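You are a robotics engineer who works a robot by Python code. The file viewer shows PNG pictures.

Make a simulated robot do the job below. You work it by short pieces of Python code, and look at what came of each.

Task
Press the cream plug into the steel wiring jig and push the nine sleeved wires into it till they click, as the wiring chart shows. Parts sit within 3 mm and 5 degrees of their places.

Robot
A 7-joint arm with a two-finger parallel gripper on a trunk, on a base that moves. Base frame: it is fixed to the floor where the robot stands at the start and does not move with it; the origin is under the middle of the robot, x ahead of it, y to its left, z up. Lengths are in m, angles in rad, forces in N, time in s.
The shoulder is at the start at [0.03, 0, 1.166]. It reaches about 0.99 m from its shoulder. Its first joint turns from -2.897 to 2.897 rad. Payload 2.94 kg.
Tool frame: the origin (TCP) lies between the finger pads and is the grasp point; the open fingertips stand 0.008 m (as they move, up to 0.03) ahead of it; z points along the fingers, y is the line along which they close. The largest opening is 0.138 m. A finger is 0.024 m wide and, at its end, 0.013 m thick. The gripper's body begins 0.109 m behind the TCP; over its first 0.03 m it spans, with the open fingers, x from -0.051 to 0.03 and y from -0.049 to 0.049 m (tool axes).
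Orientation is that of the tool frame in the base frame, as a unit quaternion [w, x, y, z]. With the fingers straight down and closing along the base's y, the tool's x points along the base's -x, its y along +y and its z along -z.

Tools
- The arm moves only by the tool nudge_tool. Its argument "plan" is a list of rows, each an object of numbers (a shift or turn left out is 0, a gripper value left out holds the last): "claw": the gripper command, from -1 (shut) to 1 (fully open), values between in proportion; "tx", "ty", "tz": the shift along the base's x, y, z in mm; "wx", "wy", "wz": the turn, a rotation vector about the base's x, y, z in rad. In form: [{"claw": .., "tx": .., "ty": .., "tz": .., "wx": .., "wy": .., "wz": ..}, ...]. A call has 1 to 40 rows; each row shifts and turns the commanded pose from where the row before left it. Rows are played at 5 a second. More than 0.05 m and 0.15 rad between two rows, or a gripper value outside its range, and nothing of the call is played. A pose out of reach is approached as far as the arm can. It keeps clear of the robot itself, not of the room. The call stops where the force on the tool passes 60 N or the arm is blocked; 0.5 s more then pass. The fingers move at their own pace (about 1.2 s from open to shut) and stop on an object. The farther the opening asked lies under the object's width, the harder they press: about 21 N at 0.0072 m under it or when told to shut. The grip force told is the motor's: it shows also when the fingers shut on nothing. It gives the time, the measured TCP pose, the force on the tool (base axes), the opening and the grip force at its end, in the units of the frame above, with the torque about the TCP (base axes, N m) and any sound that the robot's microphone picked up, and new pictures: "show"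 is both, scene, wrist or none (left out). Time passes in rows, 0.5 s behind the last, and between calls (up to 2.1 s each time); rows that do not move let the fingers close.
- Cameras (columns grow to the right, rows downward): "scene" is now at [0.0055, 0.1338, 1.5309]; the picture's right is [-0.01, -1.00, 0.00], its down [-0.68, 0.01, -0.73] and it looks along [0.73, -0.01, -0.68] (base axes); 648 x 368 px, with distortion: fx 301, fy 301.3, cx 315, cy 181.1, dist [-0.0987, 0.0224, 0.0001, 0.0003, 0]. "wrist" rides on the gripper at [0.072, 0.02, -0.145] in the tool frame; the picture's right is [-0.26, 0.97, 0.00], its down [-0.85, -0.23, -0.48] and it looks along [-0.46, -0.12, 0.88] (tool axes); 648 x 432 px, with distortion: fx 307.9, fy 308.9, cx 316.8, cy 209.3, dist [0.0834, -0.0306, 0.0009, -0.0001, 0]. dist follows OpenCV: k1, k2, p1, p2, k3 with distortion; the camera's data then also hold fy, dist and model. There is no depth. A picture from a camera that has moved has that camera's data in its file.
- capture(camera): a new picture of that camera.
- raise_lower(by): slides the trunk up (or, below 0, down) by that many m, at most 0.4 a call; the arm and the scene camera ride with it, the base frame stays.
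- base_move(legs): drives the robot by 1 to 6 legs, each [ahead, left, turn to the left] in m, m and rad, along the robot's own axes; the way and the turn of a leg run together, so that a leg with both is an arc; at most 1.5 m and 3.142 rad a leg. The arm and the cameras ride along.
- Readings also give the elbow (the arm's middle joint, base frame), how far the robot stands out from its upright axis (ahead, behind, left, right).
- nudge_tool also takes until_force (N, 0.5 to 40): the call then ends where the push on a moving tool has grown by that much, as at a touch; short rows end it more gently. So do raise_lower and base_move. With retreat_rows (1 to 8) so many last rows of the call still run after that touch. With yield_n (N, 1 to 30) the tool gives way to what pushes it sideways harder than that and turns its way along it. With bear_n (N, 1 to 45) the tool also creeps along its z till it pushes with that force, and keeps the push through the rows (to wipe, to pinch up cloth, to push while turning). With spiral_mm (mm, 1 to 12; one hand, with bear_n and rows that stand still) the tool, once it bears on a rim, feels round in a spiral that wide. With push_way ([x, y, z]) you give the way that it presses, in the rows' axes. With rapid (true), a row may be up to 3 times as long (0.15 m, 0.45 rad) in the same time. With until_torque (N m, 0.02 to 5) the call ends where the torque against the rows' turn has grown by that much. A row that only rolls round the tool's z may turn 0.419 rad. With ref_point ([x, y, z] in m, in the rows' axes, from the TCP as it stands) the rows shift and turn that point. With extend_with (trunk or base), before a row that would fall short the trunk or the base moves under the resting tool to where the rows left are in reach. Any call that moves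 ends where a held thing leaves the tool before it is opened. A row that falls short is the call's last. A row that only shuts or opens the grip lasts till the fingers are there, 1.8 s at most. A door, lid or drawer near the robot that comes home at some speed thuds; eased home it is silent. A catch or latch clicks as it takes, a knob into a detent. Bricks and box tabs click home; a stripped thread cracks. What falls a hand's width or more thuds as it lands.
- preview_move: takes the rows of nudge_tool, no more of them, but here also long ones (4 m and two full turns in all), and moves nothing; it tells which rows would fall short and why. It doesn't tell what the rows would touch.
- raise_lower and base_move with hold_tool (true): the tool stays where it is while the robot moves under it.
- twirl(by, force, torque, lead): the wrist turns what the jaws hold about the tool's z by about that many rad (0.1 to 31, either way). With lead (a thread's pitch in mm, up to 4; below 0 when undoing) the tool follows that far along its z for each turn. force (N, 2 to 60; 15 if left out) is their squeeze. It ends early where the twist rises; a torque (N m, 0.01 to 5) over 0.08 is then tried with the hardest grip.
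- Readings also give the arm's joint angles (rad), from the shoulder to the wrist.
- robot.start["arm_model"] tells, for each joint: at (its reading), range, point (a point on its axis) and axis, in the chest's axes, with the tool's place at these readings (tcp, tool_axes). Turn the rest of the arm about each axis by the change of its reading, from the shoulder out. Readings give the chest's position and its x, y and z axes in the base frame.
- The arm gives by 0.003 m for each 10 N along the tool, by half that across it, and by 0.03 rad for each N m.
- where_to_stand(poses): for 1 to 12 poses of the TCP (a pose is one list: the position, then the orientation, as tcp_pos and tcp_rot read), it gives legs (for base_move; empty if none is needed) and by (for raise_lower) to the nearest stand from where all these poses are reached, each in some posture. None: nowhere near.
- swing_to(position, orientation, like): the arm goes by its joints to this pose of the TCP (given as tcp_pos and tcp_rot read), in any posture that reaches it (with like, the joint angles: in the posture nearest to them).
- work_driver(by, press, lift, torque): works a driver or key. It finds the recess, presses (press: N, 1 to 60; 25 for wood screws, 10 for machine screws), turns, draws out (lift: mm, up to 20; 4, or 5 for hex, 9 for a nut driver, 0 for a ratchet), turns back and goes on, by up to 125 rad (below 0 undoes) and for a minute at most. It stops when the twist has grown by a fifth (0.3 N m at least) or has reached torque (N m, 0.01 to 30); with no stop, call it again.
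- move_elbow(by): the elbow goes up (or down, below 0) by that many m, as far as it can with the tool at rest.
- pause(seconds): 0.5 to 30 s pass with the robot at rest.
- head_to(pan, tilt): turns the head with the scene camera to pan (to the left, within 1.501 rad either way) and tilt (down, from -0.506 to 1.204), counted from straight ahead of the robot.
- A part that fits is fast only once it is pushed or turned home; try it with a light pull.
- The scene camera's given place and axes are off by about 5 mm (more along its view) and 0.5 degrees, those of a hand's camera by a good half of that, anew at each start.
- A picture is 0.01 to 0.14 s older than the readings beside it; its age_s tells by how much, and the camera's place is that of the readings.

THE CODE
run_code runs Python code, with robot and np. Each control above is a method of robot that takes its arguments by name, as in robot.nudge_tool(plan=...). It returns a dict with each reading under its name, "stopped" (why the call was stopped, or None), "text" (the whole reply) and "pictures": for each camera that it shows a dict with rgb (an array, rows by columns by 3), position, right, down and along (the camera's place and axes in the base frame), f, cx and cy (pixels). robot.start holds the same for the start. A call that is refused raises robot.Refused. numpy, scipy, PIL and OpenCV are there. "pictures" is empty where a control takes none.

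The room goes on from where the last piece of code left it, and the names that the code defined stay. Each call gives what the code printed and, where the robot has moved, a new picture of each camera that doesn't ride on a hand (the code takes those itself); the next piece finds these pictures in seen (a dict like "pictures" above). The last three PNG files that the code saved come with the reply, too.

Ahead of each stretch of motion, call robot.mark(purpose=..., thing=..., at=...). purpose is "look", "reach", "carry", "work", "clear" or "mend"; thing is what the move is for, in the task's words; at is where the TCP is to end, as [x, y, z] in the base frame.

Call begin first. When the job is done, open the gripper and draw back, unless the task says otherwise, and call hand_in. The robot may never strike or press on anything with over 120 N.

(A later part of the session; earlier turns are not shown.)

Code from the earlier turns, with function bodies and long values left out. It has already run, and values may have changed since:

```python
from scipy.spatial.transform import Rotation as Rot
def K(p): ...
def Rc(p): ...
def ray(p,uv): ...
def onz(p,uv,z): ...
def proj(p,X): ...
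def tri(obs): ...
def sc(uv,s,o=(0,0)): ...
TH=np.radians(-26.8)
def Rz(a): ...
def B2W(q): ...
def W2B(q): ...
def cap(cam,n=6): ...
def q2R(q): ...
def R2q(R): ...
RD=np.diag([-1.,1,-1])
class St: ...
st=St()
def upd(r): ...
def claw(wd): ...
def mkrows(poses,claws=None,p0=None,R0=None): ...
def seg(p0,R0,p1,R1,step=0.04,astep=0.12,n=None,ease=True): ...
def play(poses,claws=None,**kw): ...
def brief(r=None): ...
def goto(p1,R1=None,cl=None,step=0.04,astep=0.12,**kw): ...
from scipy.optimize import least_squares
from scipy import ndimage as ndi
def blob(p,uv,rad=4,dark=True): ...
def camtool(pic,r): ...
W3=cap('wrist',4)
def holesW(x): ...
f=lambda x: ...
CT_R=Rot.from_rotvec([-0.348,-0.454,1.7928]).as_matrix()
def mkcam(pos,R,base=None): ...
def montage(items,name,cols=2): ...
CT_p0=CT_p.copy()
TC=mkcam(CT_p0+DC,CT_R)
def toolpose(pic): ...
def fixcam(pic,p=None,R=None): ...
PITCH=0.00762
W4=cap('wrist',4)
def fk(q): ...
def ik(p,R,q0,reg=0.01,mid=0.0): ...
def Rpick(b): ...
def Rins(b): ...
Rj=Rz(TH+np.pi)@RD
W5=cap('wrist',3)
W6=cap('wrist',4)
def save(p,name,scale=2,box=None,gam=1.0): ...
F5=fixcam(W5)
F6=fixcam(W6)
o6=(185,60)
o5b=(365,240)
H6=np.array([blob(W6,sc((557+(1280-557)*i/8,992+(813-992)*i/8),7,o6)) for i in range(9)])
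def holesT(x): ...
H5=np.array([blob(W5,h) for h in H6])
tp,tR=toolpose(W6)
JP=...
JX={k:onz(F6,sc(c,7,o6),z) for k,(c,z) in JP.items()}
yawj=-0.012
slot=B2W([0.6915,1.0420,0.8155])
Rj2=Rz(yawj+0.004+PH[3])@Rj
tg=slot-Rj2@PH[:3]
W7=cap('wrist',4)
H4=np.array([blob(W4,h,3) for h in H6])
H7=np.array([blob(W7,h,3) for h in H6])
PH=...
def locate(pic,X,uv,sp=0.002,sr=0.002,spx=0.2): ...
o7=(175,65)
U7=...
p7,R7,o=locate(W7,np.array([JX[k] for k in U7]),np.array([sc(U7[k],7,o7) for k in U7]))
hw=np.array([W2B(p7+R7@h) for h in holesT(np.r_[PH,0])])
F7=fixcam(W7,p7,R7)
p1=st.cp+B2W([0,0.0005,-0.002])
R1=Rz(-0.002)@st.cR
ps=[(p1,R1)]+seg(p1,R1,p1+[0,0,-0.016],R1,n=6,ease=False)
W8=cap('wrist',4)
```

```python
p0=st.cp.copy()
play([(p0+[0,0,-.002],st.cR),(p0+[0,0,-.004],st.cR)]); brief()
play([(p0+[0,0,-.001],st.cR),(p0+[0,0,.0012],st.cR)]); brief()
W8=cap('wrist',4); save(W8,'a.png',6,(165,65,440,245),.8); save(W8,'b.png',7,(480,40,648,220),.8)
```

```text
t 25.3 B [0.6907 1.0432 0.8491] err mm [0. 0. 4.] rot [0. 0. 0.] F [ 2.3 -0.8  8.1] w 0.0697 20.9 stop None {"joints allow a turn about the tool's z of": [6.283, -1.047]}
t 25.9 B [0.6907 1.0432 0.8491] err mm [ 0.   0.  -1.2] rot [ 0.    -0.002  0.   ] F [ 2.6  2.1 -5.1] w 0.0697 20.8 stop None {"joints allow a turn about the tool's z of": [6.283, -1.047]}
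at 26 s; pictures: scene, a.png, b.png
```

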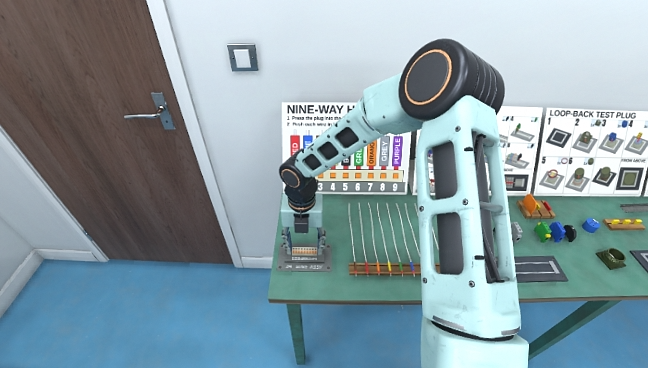

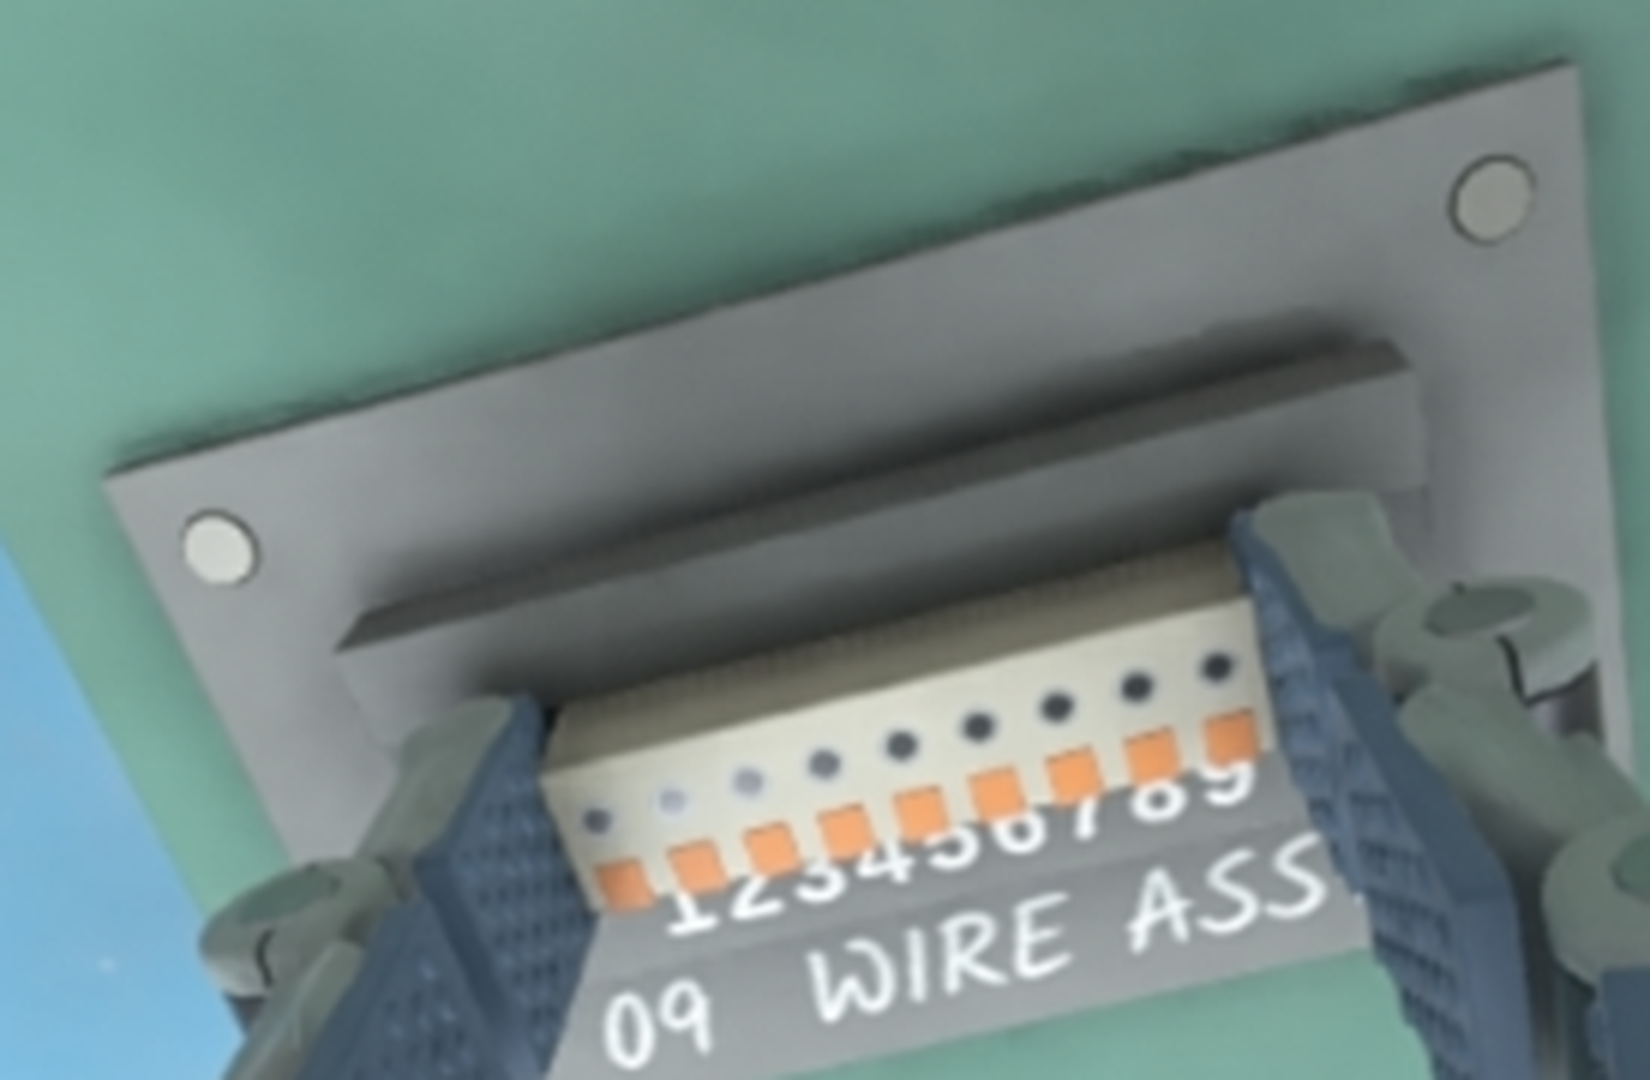

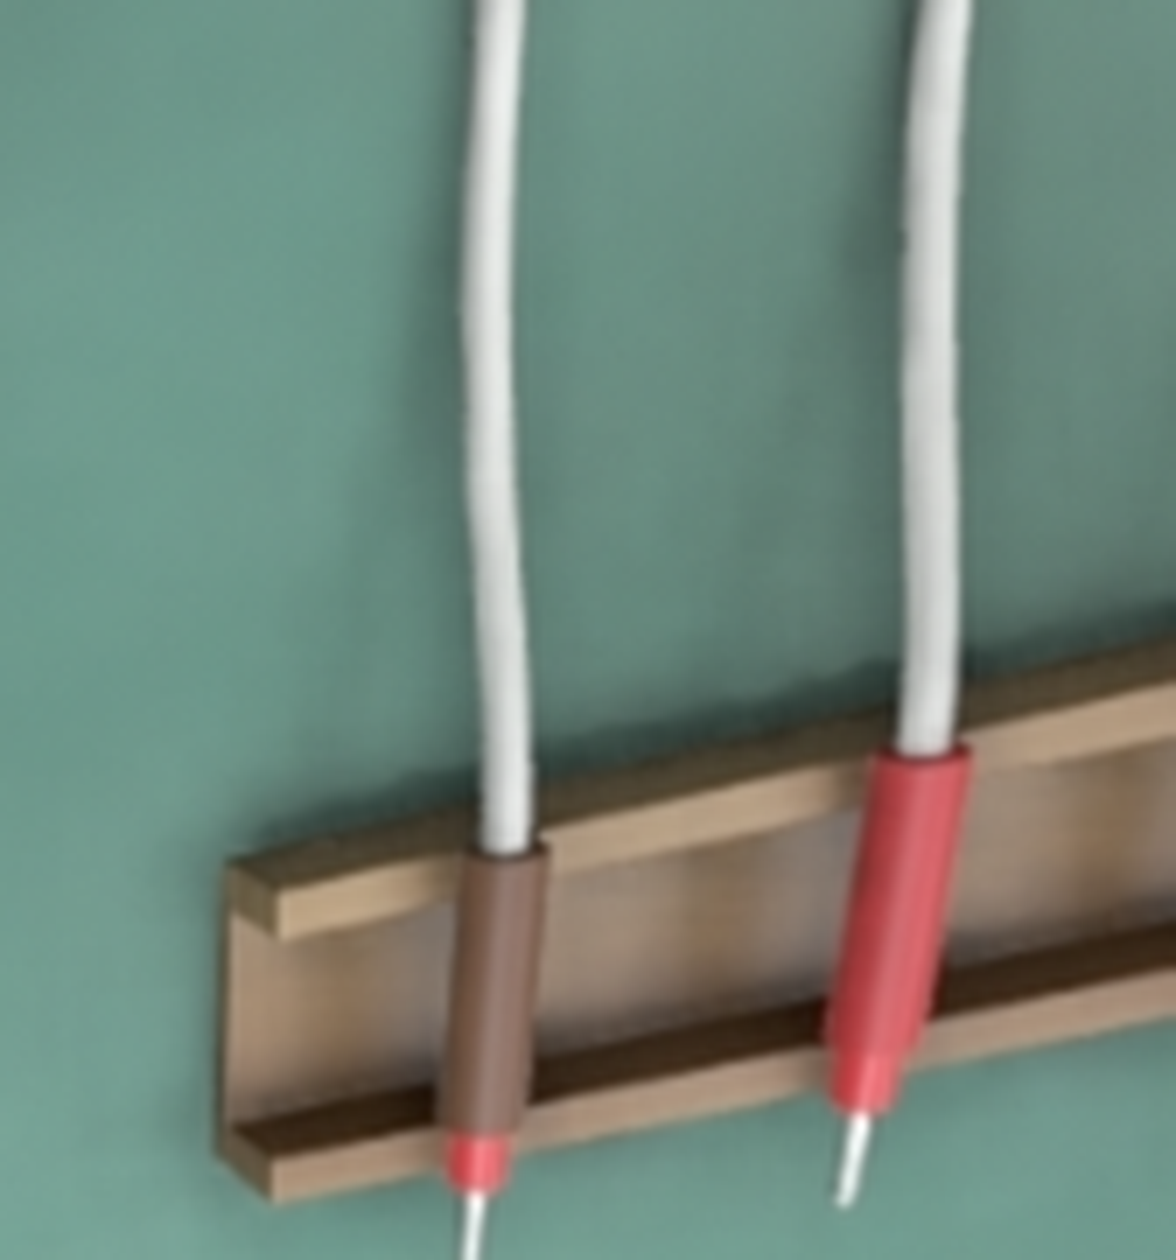

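```python
o8=(165,65)
U8={'sL':(219,549),'sR':(1493,199),'wL':(333,651),'wR':(1420,367),'pL':(102,480),'pR':(1577,65)}
p8,R8,o=locate(W8,np.array([JX[k] for k in U8]),np.array([sc(U8[k],6,o8) for k in U8])); print(o.x,np.round(o.fun[:-6]*.2,2))
H8=np.array([blob(W8,h,3) for h in H6]); print((H8-H7).mean(0))
PH=np.array([0.0014,0,0.0148,0.0006])
print('tool',W2B(p8),'holes',W2B(p8+R8@PH[:3]),'rot',W2B(Rot.from_matrix(R8@Rj.T).as_rotvec()))
F8=fixcam(W8,p8,R8); o5c=(240,0)
for n,pts in [('black',[(722,187),(603,278),(523,335),(228,548),(505,300),(549,368),(207,520),(250,578),(583,252),(618,300)]),('grey',[(932,607),(816,681),(741,729),(450,925),(718,700),(760,765),(432,893),(470,957)]),('purple',[(1113,970),(1000,1037),(930,1076),(653,1248),(912,1047),(950,1106),(636,1222),(672,1280)])]:
    P=np.array([W2B(onz(F5,sc(c,9,o5c),.8155)) for c in pts]); print(n,np.round(P[:,:2]*1000,1).tolist())
print('rails',[np.round(W2B(onz(F5,sc(c,9,o5c),.8125))[:2]*1000,1) for c in [(473,58),(414,100),(172,290),(113,332)]])
o8b=(480,40)
print('rails8',[np.round(W2B(onz(F8,sc(c,7,o8b),.8125))[:2]*1000,1) for c in [(278,888),(278,940),(274,1160),(273,1205)]])
for z in (.802,.804,.806):print('floor',z,[np.round(W2B(onz(F8,sc(c,7,o8b),z))[:2]*1000,1) for c in [(225,858),(236,915),(228,1135),(217,1150)]])
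print('brown8',[np.round(W2B(onz(F8,sc(c,7,o8b),.8155))[:2]*1000,1) for c in [(465,855),(550,842),(437,1130),(522,1122),(477,1185)]])
print('red8',[np.round(W2B(onz(F8,sc(c,7,o8b),.8155))[:2]*1000,1) for c in [(877,755),(972,745),(825,1045),(918,1045),(860,1108),(843,1206)]])
for Fk,pts,s_,o_ in [(F6,[(1269,497),(1269,467),(1273,360),(1384,472),(1386,441),(1399,329),(1504,446),(1509,414),(1530,297)],2.5,(0,0))]:
    print([np.round(W2B(onz(Fk,sc(c,s_,o_),.8155))[:2]*1000,1) for c in pts])
# fingertips at 69.7
for z in (0.022,0.024,0.026): print(z,[np.round(onz(TC,sc(c,6,o8),z)[:2]*1000,1) for c in [(531,692),(1230,522)]])
```

```text
[-0.0004  0.0009 -0.0002  0.0003 -0.0011 -0.0003] [-0.42 -0.07 -0.1  -0.03  0.52  0.26 -0.31 -0.18 -0.01 -0.13  0.3   0.15]
[-0.0304 -0.0576]
tool [0.6901 1.0422 0.8494] holes [0.6916 1.0422 0.8346] rot [-0.0012 -0.0045 -0.0109]
black [[615.1, 657.9], [625.3, 657.9], [632.2, 657.8], [659.0, 657.4], [632.1, 655.3], [631.7, 660.5], [659.2, 655.1], [658.8, 659.9], [625.7, 655.9], [625.1, 659.7]]
grey [[615.5, 689.2], [625.6, 688.8], [632.3, 688.6], [660.0, 688.4], [632.8, 685.9], [632.4, 691.6], [659.8, 685.6], [660.0, 691.3]]
purple [[616.0, 720.1], [626.3, 719.8], [632.8, 719.4], [660.1, 719.3], [632.9, 716.6], [632.6, 722.5], [660.1, 716.6], [660.2, 722.5]]
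rails [array([626.1, 642. ]), array([631. , 641.8]), array([652.8, 641.8]), array([658.1, 641.6])]
rails8 [array([662.1, 921.1]), array([657. , 920.9]), array([634.4, 920.8]), array([629.5, 920.8])]
floor 0.802 [array([660.7, 919.8]), array([654.7, 918.8]), array([631.1, 919.2]), array([629.7, 920.2])]
floor 0.804 [array([661.8, 920.9]), array([655.8, 919.9]), array([632.5, 920.3]), array([631.1, 921.3])]
floor 0.806 [array([662.8, 921.9]), array([656.9, 920.9]), array([633.8, 921.3]), array([632.4, 922.3])]
brown8 [array([662.5, 908.2]), array([661.8, 901.7]), array([635.8, 909. ]), array([634.7, 902.1]), array([629. , 905.4])]
red8 [array([662.5, 877.7]), array([661.3, 870.7]), array([635.7, 878.3]), array([633.6, 870.8]), array([628.4, 874.7]), array([618.2, 874.8])]
[array([617.8, 905. ]), array([628.1, 905.1]), array([661.5, 904.7]), array([617.7, 873.8]), array([627.9, 874.1]), array([661.2, 873.6]), array([617.5, 842.8]), array([627.6, 843. ]), array([660.9, 842.8])]
0.022 [array([ 13.1, -34.2]), array([12.1, 34.7])]
0.024 [array([ 12.4, -34.9]), array([11.4, 34.9])]
0.026 [array([ 11.7, -35.5]), array([10.7, 35.1])]
at 26 s; pictures: none, as the robot has not moved
```

```python
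HC=p8+R8@PH[:3]; redtipW=B2W([0.6178,0.8743,0.8155])
TH=TH-0.012; RB=Rz(TH)
print(W2B(HC),W2B(redtipW))
BETA=np.radians(45); RPK=RB@Rpick(BETA); RIN=RB@Rins(BETA)
CORNER=np.array([-0.012,0,0.027]); SC=0.0325; PP=0.005
dT=np.array([np.cos(BETA),0,np.sin(BETA)]); nT=np.array([np.sin(BETA),0,-np.cos(BETA)])
TIP=CORNER+PP*nT+SC*dT; print('tip in tool',TIP)
def Ry(a): return Rot.from_rotvec([0,a,0]).as_matrix()
def sm(x): x=np.clip(x,0,1); return x*x*(3-2*x)
def sample(fn,step=0.04,astep=0.14,N=400):
    ss=np.linspace(0,1,N+1); P=[fn(s) for s in ss]
    c=np.r_[0,np.cumsum([max(np.linalg.norm(P[i+1][0]-P[i][0])/step,np.linalg.norm(Rot.from_matrix(P[i+1][1]@P[i][1].T).as_rotvec())/astep)+1e-9 for i in range(N)])]
    n=max(0,int(np.ceil(c[-1]-2.1))); wts=np.r_[.4,.75,np.ones(n),.65,.3]; tt=np.interp(np.cumsum(wts)/wts.sum()*c[-1],c,ss)
    return [fn(t) for t in tt],tt
def bez(P,s):
    P=[np.array(x,float) for x in P]
    while len(P)>1: P=[a+(b-a)*s for a,b in zip(P[:-1],P[1:])]
    return P[0]
robot.mark(purpose='clear',thing='cream plug',at=list(p0+[0,0,.028]))
R0=st.cR.copy()
ps=[(p0,R0),(p0,R0),(p0+[0,0,.008],R0),(p0+[0,0,.028],R0)]
play(ps,[None]+[claw(0.085)]*3); brief(); W9=cap('wrist',3)
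grasp=redtipW-RPK@TIP; hov=grasp-RPK[:,2]*0.025
robot.mark(purpose='reach',thing='red wire',at=list(grasp))
pa=st.cp.copy(); E=R0@(RB@Rz(np.pi)@RD).T; ev=Rot.from_matrix(E).as_rotvec()
fn=lambda s:(bez([pa,pa+[0,0,.04],hov-RPK[:,2]*.05,hov],s),Rot.from_rotvec(ev*(1-s)).as_matrix()@RB@Ry(BETA*sm(s))@Rz(np.pi*(1-s))@RD)
ps,tt=sample(fn); ps+=[ps[-1]]; print(len(ps),robot.preview_move(plan=mkrows(ps))['text'])
play(ps,[claw(0.085+(0.018-0.085)*min(1,(i+1)/8)) for i in range(len(ps))]); brief(); print(st.r['joint angles'])
W10=cap('wrist',4); save(W10,'a.png',2.5); save(W9,'b.png',2.5)
```

```text
[0.679  1.0504 0.8346] [0.6073 0.8817 0.8155]
tip in tool [0.0145 0.     0.0464]
t 27.4 B [0.6763 1.0518 0.8767] err mm [-1.9  0.4 -0.4] rot [ 0.001  0.004 -0.002] F [-0.3 -0.  -0.4] w 0.0852 0.1 stop None {"joints allow a turn about the tool's z of": [6.283, -1.047]}
27 every row is in reach
t 33.1 B [0.6671 0.8814 0.8563] err mm [-1.  -0.3  0.5] rot [-0.004 -0.003 -0.001] F [ 0.1 -0.2 -0.1] w 0.0175 0.0 stop None {"joints allow a turn about the tool's z of": [3.491, -3.491]}
[0.003, 1.204, -0.014, 1.121, 0.026, 1.6, 0.016]
at 33 s; pictures: scene, a.png, b.png
```

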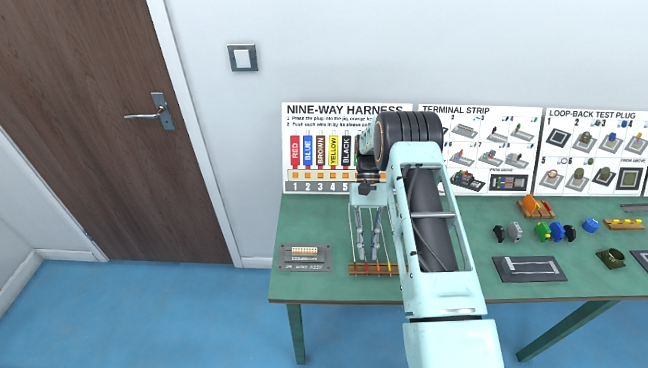

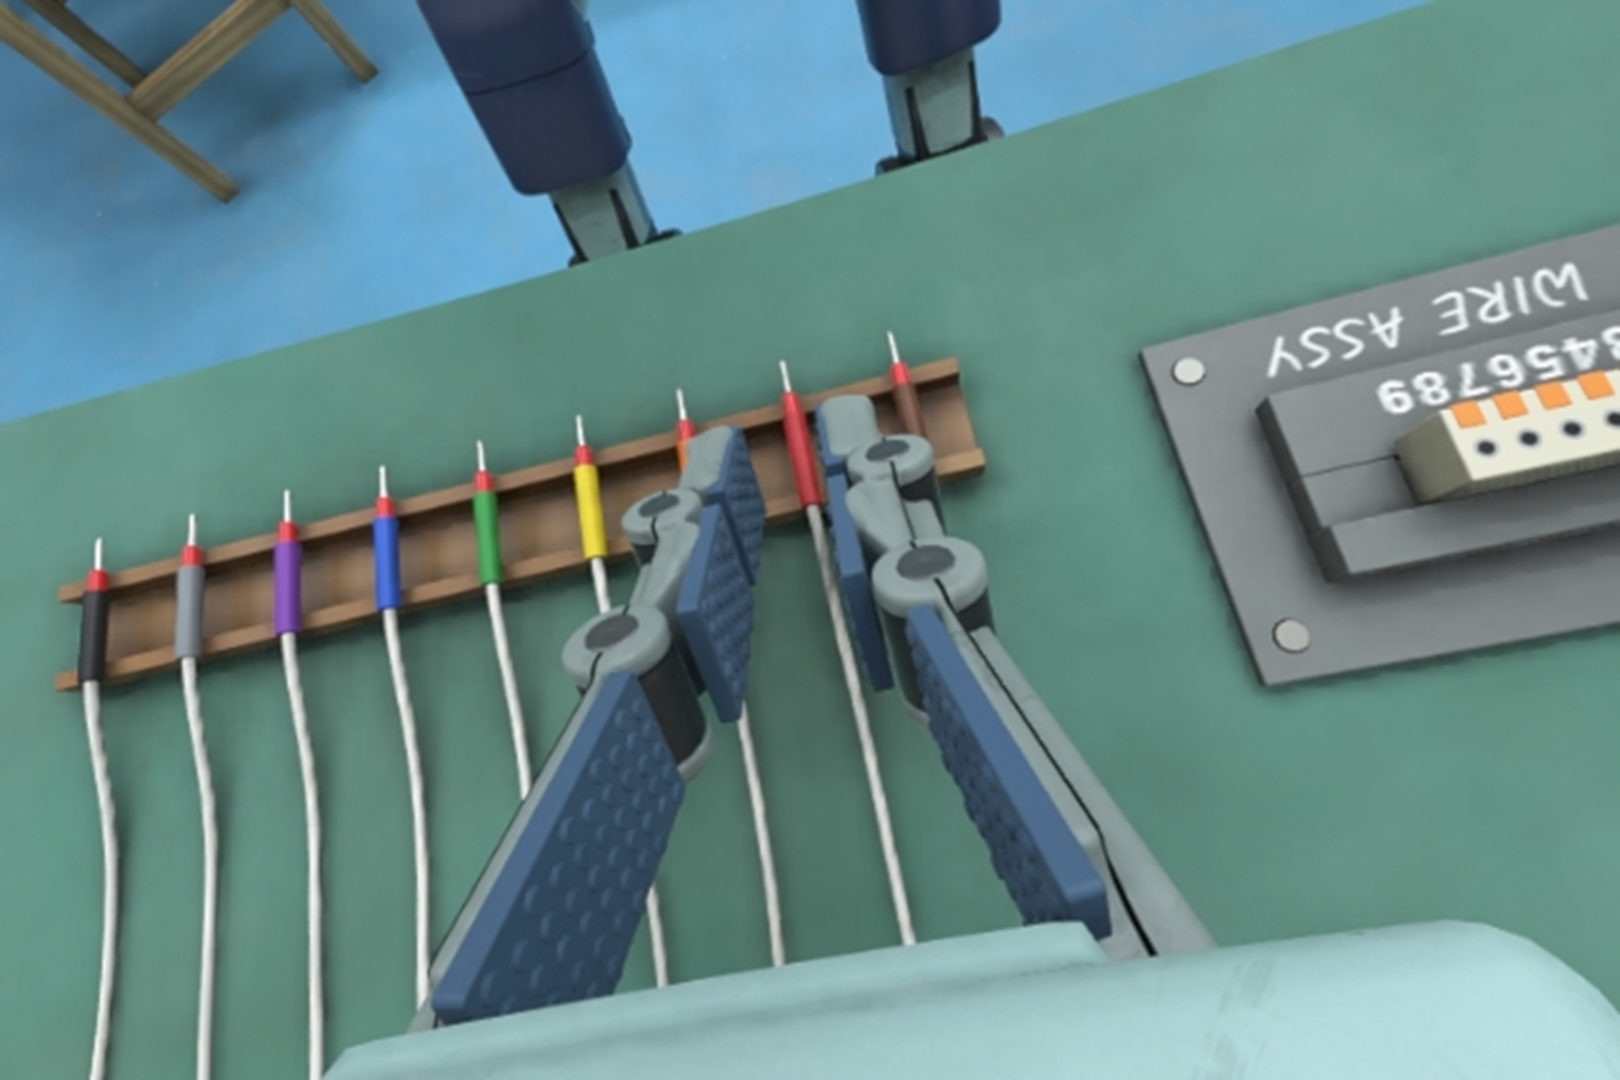

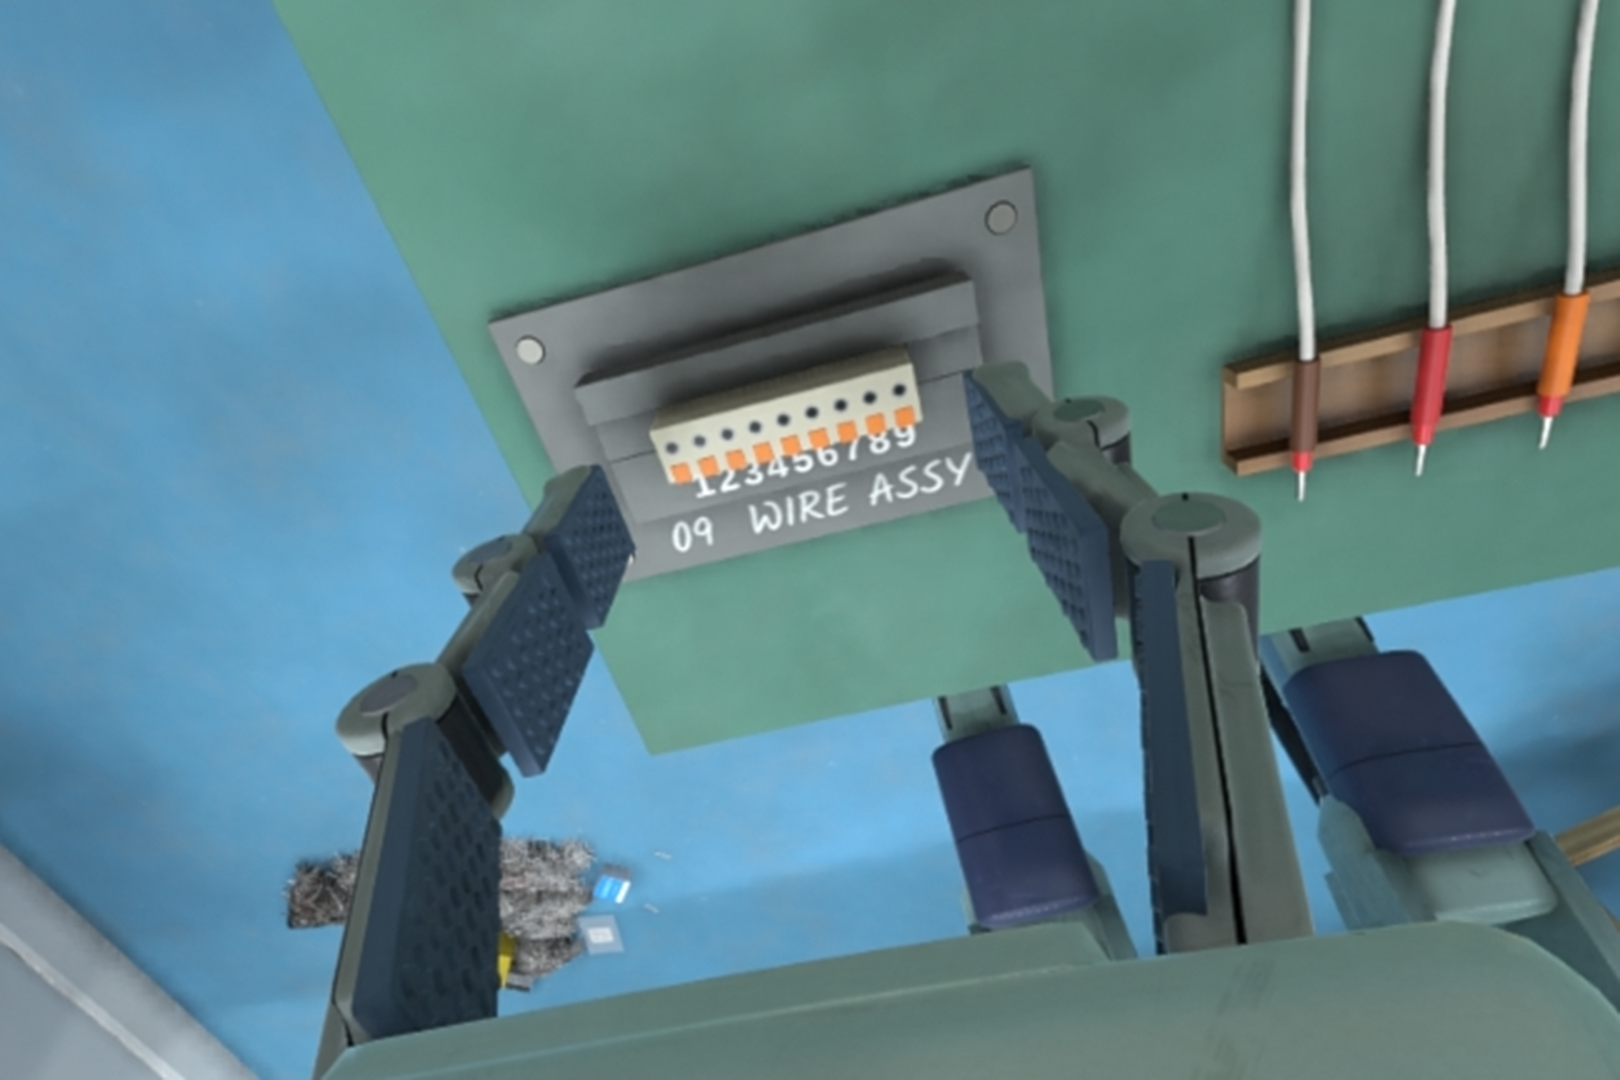

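```python
save(W10,'a.png',10,(250,120,410,250),.8); save(W10,'b.png',8,(448,120,648,285),.8); save(W10,'c.png',7,(10,155,250,290),.8)
```

```text
at 33 s; pictures: a.png, b.png, c.png
```

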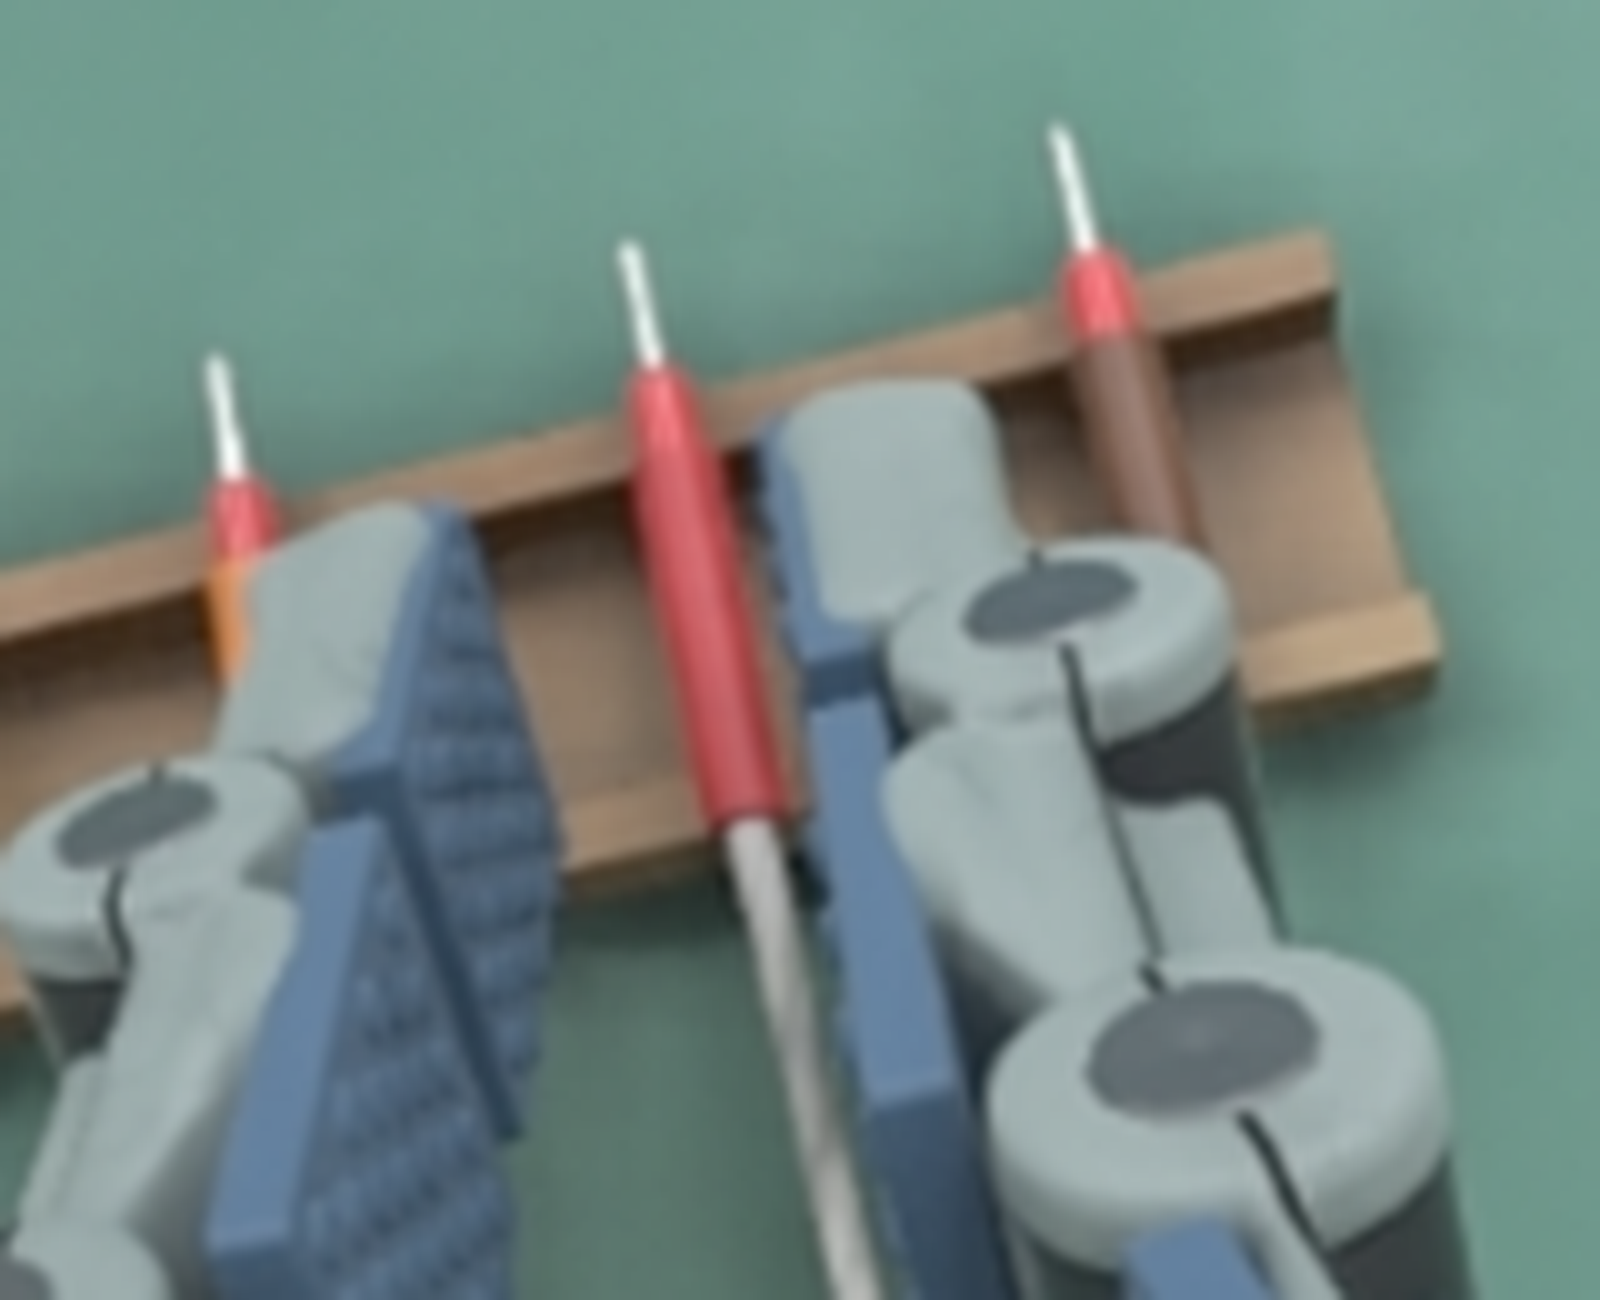

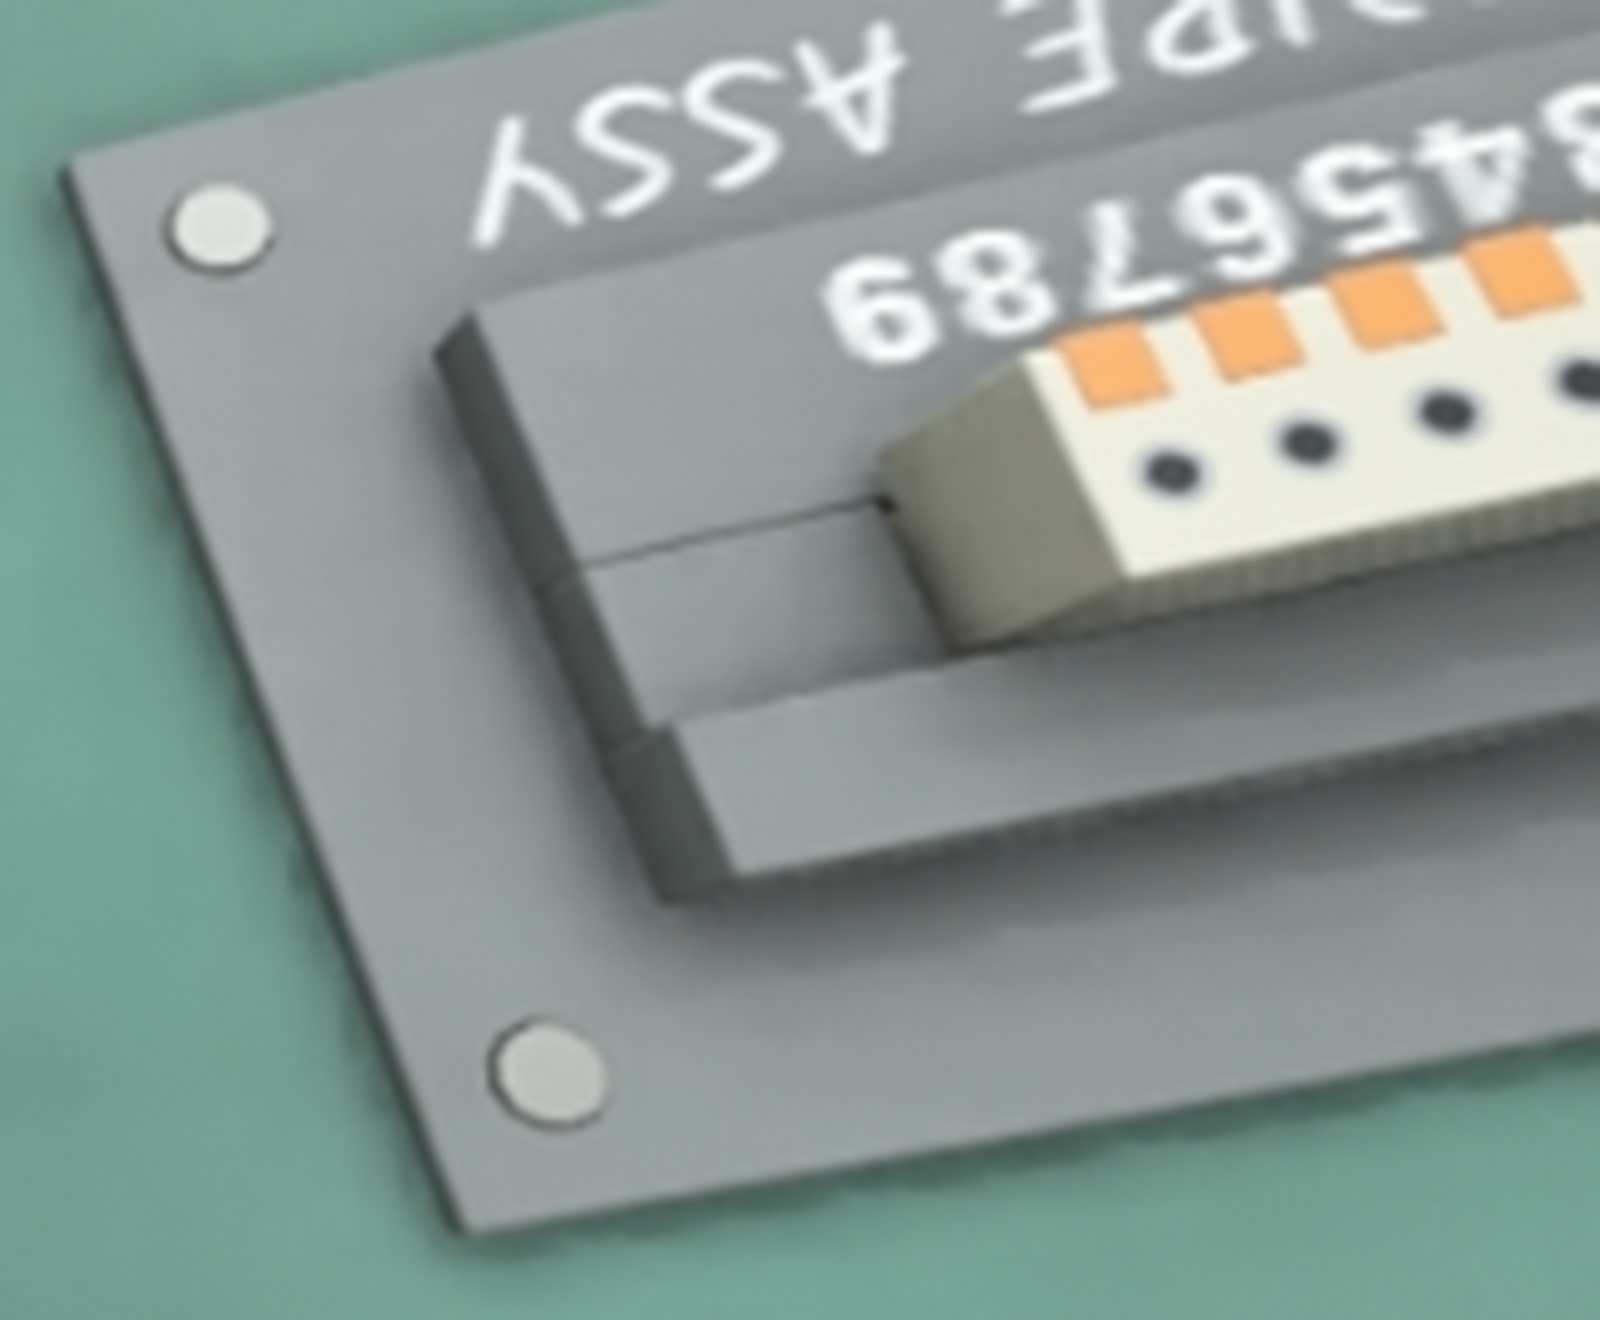

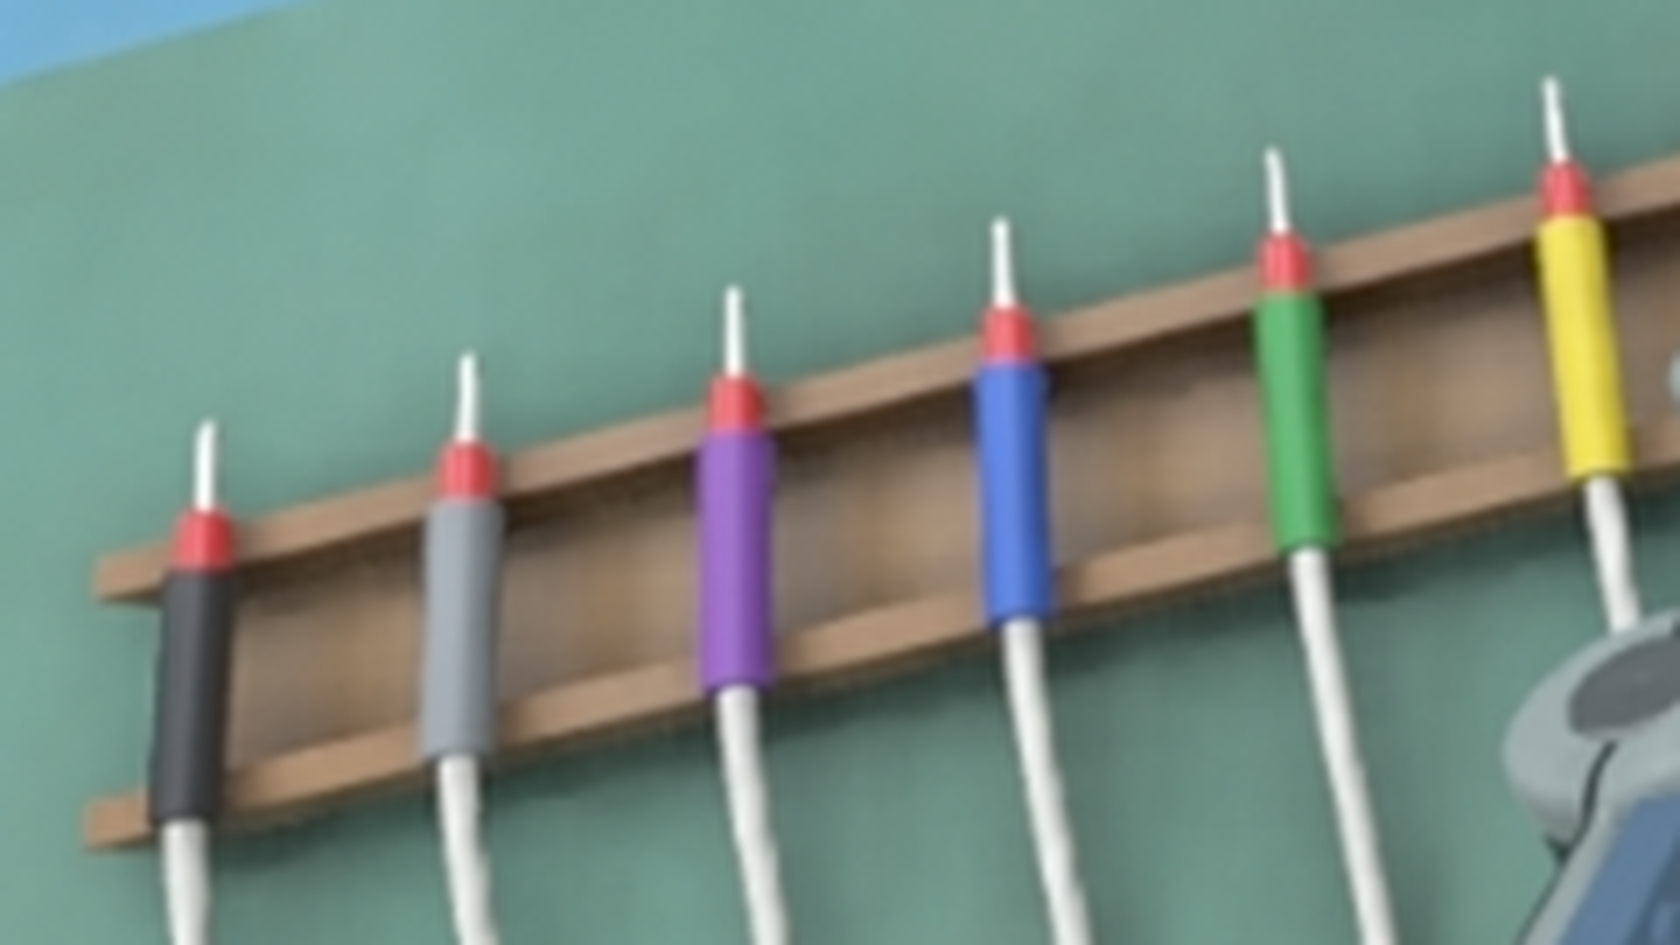

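```python
def samp(g,P): P=np.asarray(P); return ndi.map_coordinates(g,[P[...,1],P[...,0]],order=3,mode='nearest')
def findtip(pic,tip,base):
    g=np.minimum(pic['rgbf'][...,0],pic['rgbf'][...,2]); tip=np.array(tip,float); d=tip-base; Ln=np.linalg.norm(d); d/=Ln; n=np.array([-d[1],d[0]])
    for it in range(4):
        wd=6 if it==0 else 3
        t=np.arange(-wd,wd+.01,.2); s=np.linspace(-.7*Ln,-.2*Ln,8)
        v=samp(g,tip+s[:,None,None]*d+t[None,:,None]*n).mean(0); wv=np.clip(v-(v.min()+.35*np.ptp(v)),0,None); tip=tip+n*(wv@t)/wv.sum()
        s=np.arange(-.6*Ln,8,.1); v=samp(g,tip+s[:,None,None]*d+np.array([-.4,0,.4])[None,:,None]*n).mean(1)
        th=(np.percentile(v,90)+np.median(v[-25:]))/2; k=np.where(v>th)[0][-1]; tip=tip+d*s[k]
    return tip
RACK=['brown','red','orange','yellow','green','blue','purple','grey','black']
def S(d,s,o): return {k:sc(v,s,o) for k,v in d.items()}
OB={}
OB[5]={**S({'pR':(135,1250),'sR':(268,1275),'wR':(445,1418),'wFR':(553,1375),'seam':(672,1303),'bFR':(893,1222),'e0':(528,630),'e1':(370,387),'e2':(203,122)},12,o5b),**S({'e8':(228,548),'e7':(450,925),'e6':(653,1248),'rR0':(473,58),'rR1':(414,100),'rR2':(172,290),'rR3':(113,332)},9,o5c)}
for k,a,b in [('t8',(722,187),(603,278)),('t7',(932,607),(816,681)),('t6',(1113,970),(1000,1037)),('t5',(1277,1290),(1168,1350))]: OB[5][k]=findtip(W5,sc(a,9,o5c),sc(b,9,o5c))
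OB[6]={**S({k:v[0] for k,v in JP.items() if k[:2]!='sl'},7,o6),**S({'wFR':(1376,480),'seam':(1390,598)},7,o6),**S({'e0':(1273,360),'e1':(1399,329),'e2':(1530,297)},2.5,(0,0))}
for k,a,b in [('t0',(1269,497),(1269,467)),('t1',(1384,472),(1386,441)),('t2',(1504,446),(1509,414))]: OB[6][k]=findtip(W6,sc(a,2.5),sc(b,2.5))
OB[7]=S({k:v for k,v in U7.items() if k[:2]!='sl'},7,o7)
OB[8]={**S(U8,6,o8),**S({'rL3':(278,888),'rL2':(278,940),'rL1':(274,1160),'rL0':(273,1205),'e0':(507,849),'e1':(925,750)},7,o8b),**{'h%d'%(i+1):H4[i]+(H8-H4)[4:].mean(0) for i in range(9)}}
OB[8]['t1']=findtip(W8,sc((843,1206),7,o8b),sc((860,1108),7,o8b))
OB[9]={**S({'sL':(531,350),'sR':(1001,217),'pL':(488,324),'pR':(1031,167),'e0':(1307,359),'e1':(1438,327),'e2':(1574,294)},2.5,(0,0)),**{'h%d'%(i+1):blob(W9,blob(W9,sc((672+(899-672)*i/8,447+(390-447)*i/8),2.5)),3) for i in range(9)}}
for k,a,b in [('t0',(1301,500),(1302,470)),('t1',(1419,475),(1423,443)),('t2',(1543,448),(1549,415))]: OB[9][k]=findtip(W9,sc(a,2.5),sc(b,2.5))
oa,ob,oc=(250,120),(448,120),(10,155)
OB[10]={**S({'e1':(748,820),'rL0':(1328,227),'rL1':(1344,285),'rL2':(1427,590),'rL3':(1445,656)},10,oa),**S({'pFR':(68,162),'sFR':(221,226),'sR':(552,1073),'pR':(470,1232),'wR':(737,878),'wFR':(670,724),'seam':(580,568),'bFR':(470,308)},8,ob),
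 **S({'e8':(186,822),'e7':(457,756),'e6':(736,688),'e5':(1020,619),'e4':(1308,547),'e3':(1600,474),'rR0':(97,555),'rR1':(93,602),'rR2':(84,806),'rR3':(81,852)},7,oc)}
for k,a in [('h9',(1172,472)),('h8',(1309,443)),('h7',(1447,412))]: OB[10][k]=blob(W10,sc(a,8,ob),5)
for k,a,b in [('t0',(1056,122),(1088,250)),('t1',(626,240),(653,365)),('t2',(215,355),(233,480))]: OB[10][k]=findtip(W10,sc(a,10,oa),sc(b,10,oa))
for k,a,b in [('t3',(1549,78),(1558,162)),('t4',(1272,150),(1281,235)),('t5',(1000,218),(1005,306)),('t6',(733,287),(735,375)),('t7',(467,354),(466,440)),('t8',(207,420),(205,510))]: OB[10][k]=findtip(W10,sc(a,7,oc),sc(b,7,oc))
PICS={5:W5,6:W6,7:W7,8:W8,9:W9,10:W10}
def fproj(Xc):
    x=Xc[:,0]/Xc[:,2];y=Xc[:,1]/Xc[:,2];r2=x*x+y*y;k1,k2,p1,p2,_=W3['dist'];f=1+k1*r2+k2*r2*r2
    return np.c_[W3['f']*(x*f+2*p1*x*y+p2*(r2+2*x*x))+W3['cx'],W3['fy']*(y*f+p1*(r2+2*y*y)+2*p2*x*y)+W3['cy']]
def rv(v): return Rot.from_rotvec(v).as_matrix()
def BA(verbose=True):
    vs=sorted(OB); names=sorted({k for v in vs for k in OB[v] if sum(k in OB[u] for u in vs)>1})
    X0=np.array([tri([(fixcam(PICS[v]),OB[v][k]) for v in vs if k in OB[v]])[0] if k[0]!='h' else HC+B2W([0,(5-int(k[1]))*PITCH,0]) for k in names]); ix={k:i for i,k in enumerate(names)}
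    TP={v:toolpose(PICS[v]) for v in vs}
    def f(x,det=False):
        m=x[:6]; X=X0+x[6+6*len(vs):].reshape(-1,3); out=[(m[:3])/.002,m[3:]/.004]; D={}
        for j,v in enumerate(vs):
            e=x[6+6*j:12+6*j]; R=rv(e[3:])@TP[v][1]; pp=TP[v][0]+e[:3]; ks=[k for k in OB[v] if k in ix]
            res=fproj((X[[ix[k] for k in ks]]-(pp+R@(CT_p0+m[:3])))@(R@rv(m[3:])@CT_R))-np.array([OB[v][k] for k in ks])
            sg=np.array([.1 if k[0]=='h' else .2 if k[0] in 'st' else .3 for k in ks]); D[v]={k:np.round(r_,1).tolist() for k,r_ in zip(ks,res) if np.abs(r_).max()>.35}
            out+=[(res/sg[:,None]).ravel(),e[:3]/(.0012 if v==5 else .0006),e[3:]/.002]
        Hh=np.array([X[ix['h%d'%i]] for i in range(1,10)]); dd=(Hh[8]-Hh[0])/8
        out+=[(np.diff(Hh,axis=0)-dd).ravel()/2e-5,[(np.linalg.norm(dd)-PITCH)/3e-5,dd[2]/2e-5]]
        return D if det else np.concatenate(out)
    o=least_squares(f,np.zeros(6+6*len(vs)+X0.size),x_scale=1e-3,loss='soft_l1',f_scale=2); x=o.x
    X=X0+x[6+6*len(vs):].reshape(-1,3); C=np.linalg.inv(o.jac.T@o.jac)
    if verbose:
        print('mount',x[:6]*1000,np.sqrt(np.diag(C))[:6]*1000); print(np.round(x[6:6+6*len(vs)].reshape(-1,6)*1000,1)); print(f(x,True))
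        for k in names: print(k,np.round(W2B(X[ix[k]])*1000,1),end='; ')
    return x[:6],{k:X[ix[k]] for k in names},{v:(TP[v][0]+x[6+6*j:9+6*j],rv(x[9+6*j:12+6*j])@TP[v][1]) for j,v in enumerate(vs)}
mnt,MAP,POS=BA()
T2=mkcam(CT_p0+mnt[:3],rv(mnt[3:])@CT_R)
print()
for z in (0.025,0.027,0.029,0.031): print(z,[np.round(onz(T2,sc(c,10,oa),z)[:2]*1000,1) for c in [(463,503),(568,860),(757,428)]])
for z in (0.022,0.024,0.026): print(z,[np.round(onz(T2,sc(c,6,o8),z)[:2]*1000,1) for c in [(531,692),(1230,522)]])
for z in (0.004,0.006,0.008): print(z,[np.round(onz(T2,sc(c,2),z)[:2]*1000,1) for c in [(372,421),(410,492),(893,294),(897,377)]])
```

```text
mount [ 1.5116  0.1905  1.5955 -3.1028 -5.4606 -2.4458] [0.8777 0.602  1.7112 2.3965 1.7954 3.184 ]
[[ 0.5 -0.  -0.3 -0.7 -1.1  1.7]
 [ 0.3 -0.6 -0.2 -0.5 -0.6  0.4]
 [ 0.4  0.1  0.1 -0.1 -0.  -0.5]
 [-0.2  0.5 -0.1 -0.8  0.9 -0.5]
 [-0.4 -0.2  0.4  0.8  1.5 -1.3]
 [-0.2  0.1 -0.1  0.8 -0.5  0.3]]
{5: {'e7': [0.4, -0.1], 'rR2': [-0.4, 0.1]}, 6: {'wL': [-0.4, -0.0]}, 7: {}, 8: {'wL': [0.5, 0.1]}, 9: {}, 10: {'e7': [-0.1, 0.4], 'rR2': [0.1, -0.4]}}
bFR [652.1 995.6 814.7]; e0 [651.7 912.6 814.2]; e1 [651.9 881.6 814.5]; e2 [652.1 850.7 814.7]; e6 [652.4 727.  814.2]; e7 [652.6 696.2 814.3]; e8 [652.3 665.1 813.9]; h1 [ 679.9 1081.5  833.2]; h2 [ 679.9 1073.8  833.2]; h3 [ 679.9 1066.2  833.2]; h4 [ 679.9 1058.6  833.2]; h5 [ 679.9 1050.9  833.2]; h6 [ 679.9 1043.3  833.2]; h7 [ 679.9 1035.7  833.2]; h8 [ 679.9 1028.   833.2]; h9 [ 679.9 1020.4  833.2]; pL [ 717.6 1124.1  807.7]; pR [717.6 976.1 805.5]; rL0 [619.5 928.6 812.4]; rL1 [624.1 928.6 812.2]; rL2 [646.4 928.6 811.3]; rL3 [651.2 928.6 810.9]; rR0 [619.7 649.4 812.1]; rR1 [624.8 649.2 811.9]; rR2 [646.7 649.4 811.1]; rR3 [651.8 649.4 811. ]; sL [ 708.2 1116.1  807.8]; sR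 [708.1 984.8 806.2]; seam [673.6 995.8 814.6]; t0 [608.4 912.5 814.7]; t1 [608.3 881.4 814.7]; t2 [608.9 850.7 815.2]; t5 [608.8 757.8 815. ]; t6 [608.8 727.  814.9]; t7 [608.8 696.1 814.9]; t8 [609.  665.  814.9]; wFR [686.5 995.9 817.4]; wL [ 697.6 1105.3  817.2]; wR [697.8 995.7 817.8]; 
0.025 [array([12.5, -9.4]), array([-11.6,  -9.9]), array([12.5,  8.3])]
0.027 [array([11.8, -9.7]), array([-12.7, -10.3]), array([11.8,  8.2])]
0.029 [array([ 11.1, -10. ]), array([-13.7, -10.6]), array([11.1,  8.1])]
0.031 [array([ 10.4, -10.4]), array([-14.7, -10.9]), array([10.3,  7.9])]
0.022 [array([ 14.1, -34.6]), array([13.2, 33.8])]
0.024 [array([ 13.4, -35.2]), array([12.5, 33.9])]
0.026 [array([ 12.7, -35.9]), array([11.7, 34.1])]
0.004 [array([ 13.2, -69.8]), array([-10.9, -70. ]), array([12.2, 68.3]), array([-10.6,  67.9])]
0.006 [array([ 12.4, -71. ]), array([-12. , -71.2]), array([11.4, 68.9]), array([-11.8,  68.6])]
0.008 [array([ 11.5, -72.2]), array([-13.2, -72.4]), array([10.5, 69.6]), array([-12.9,  69.3])]
at 33 s; pictures: none, as the robot has not moved
```

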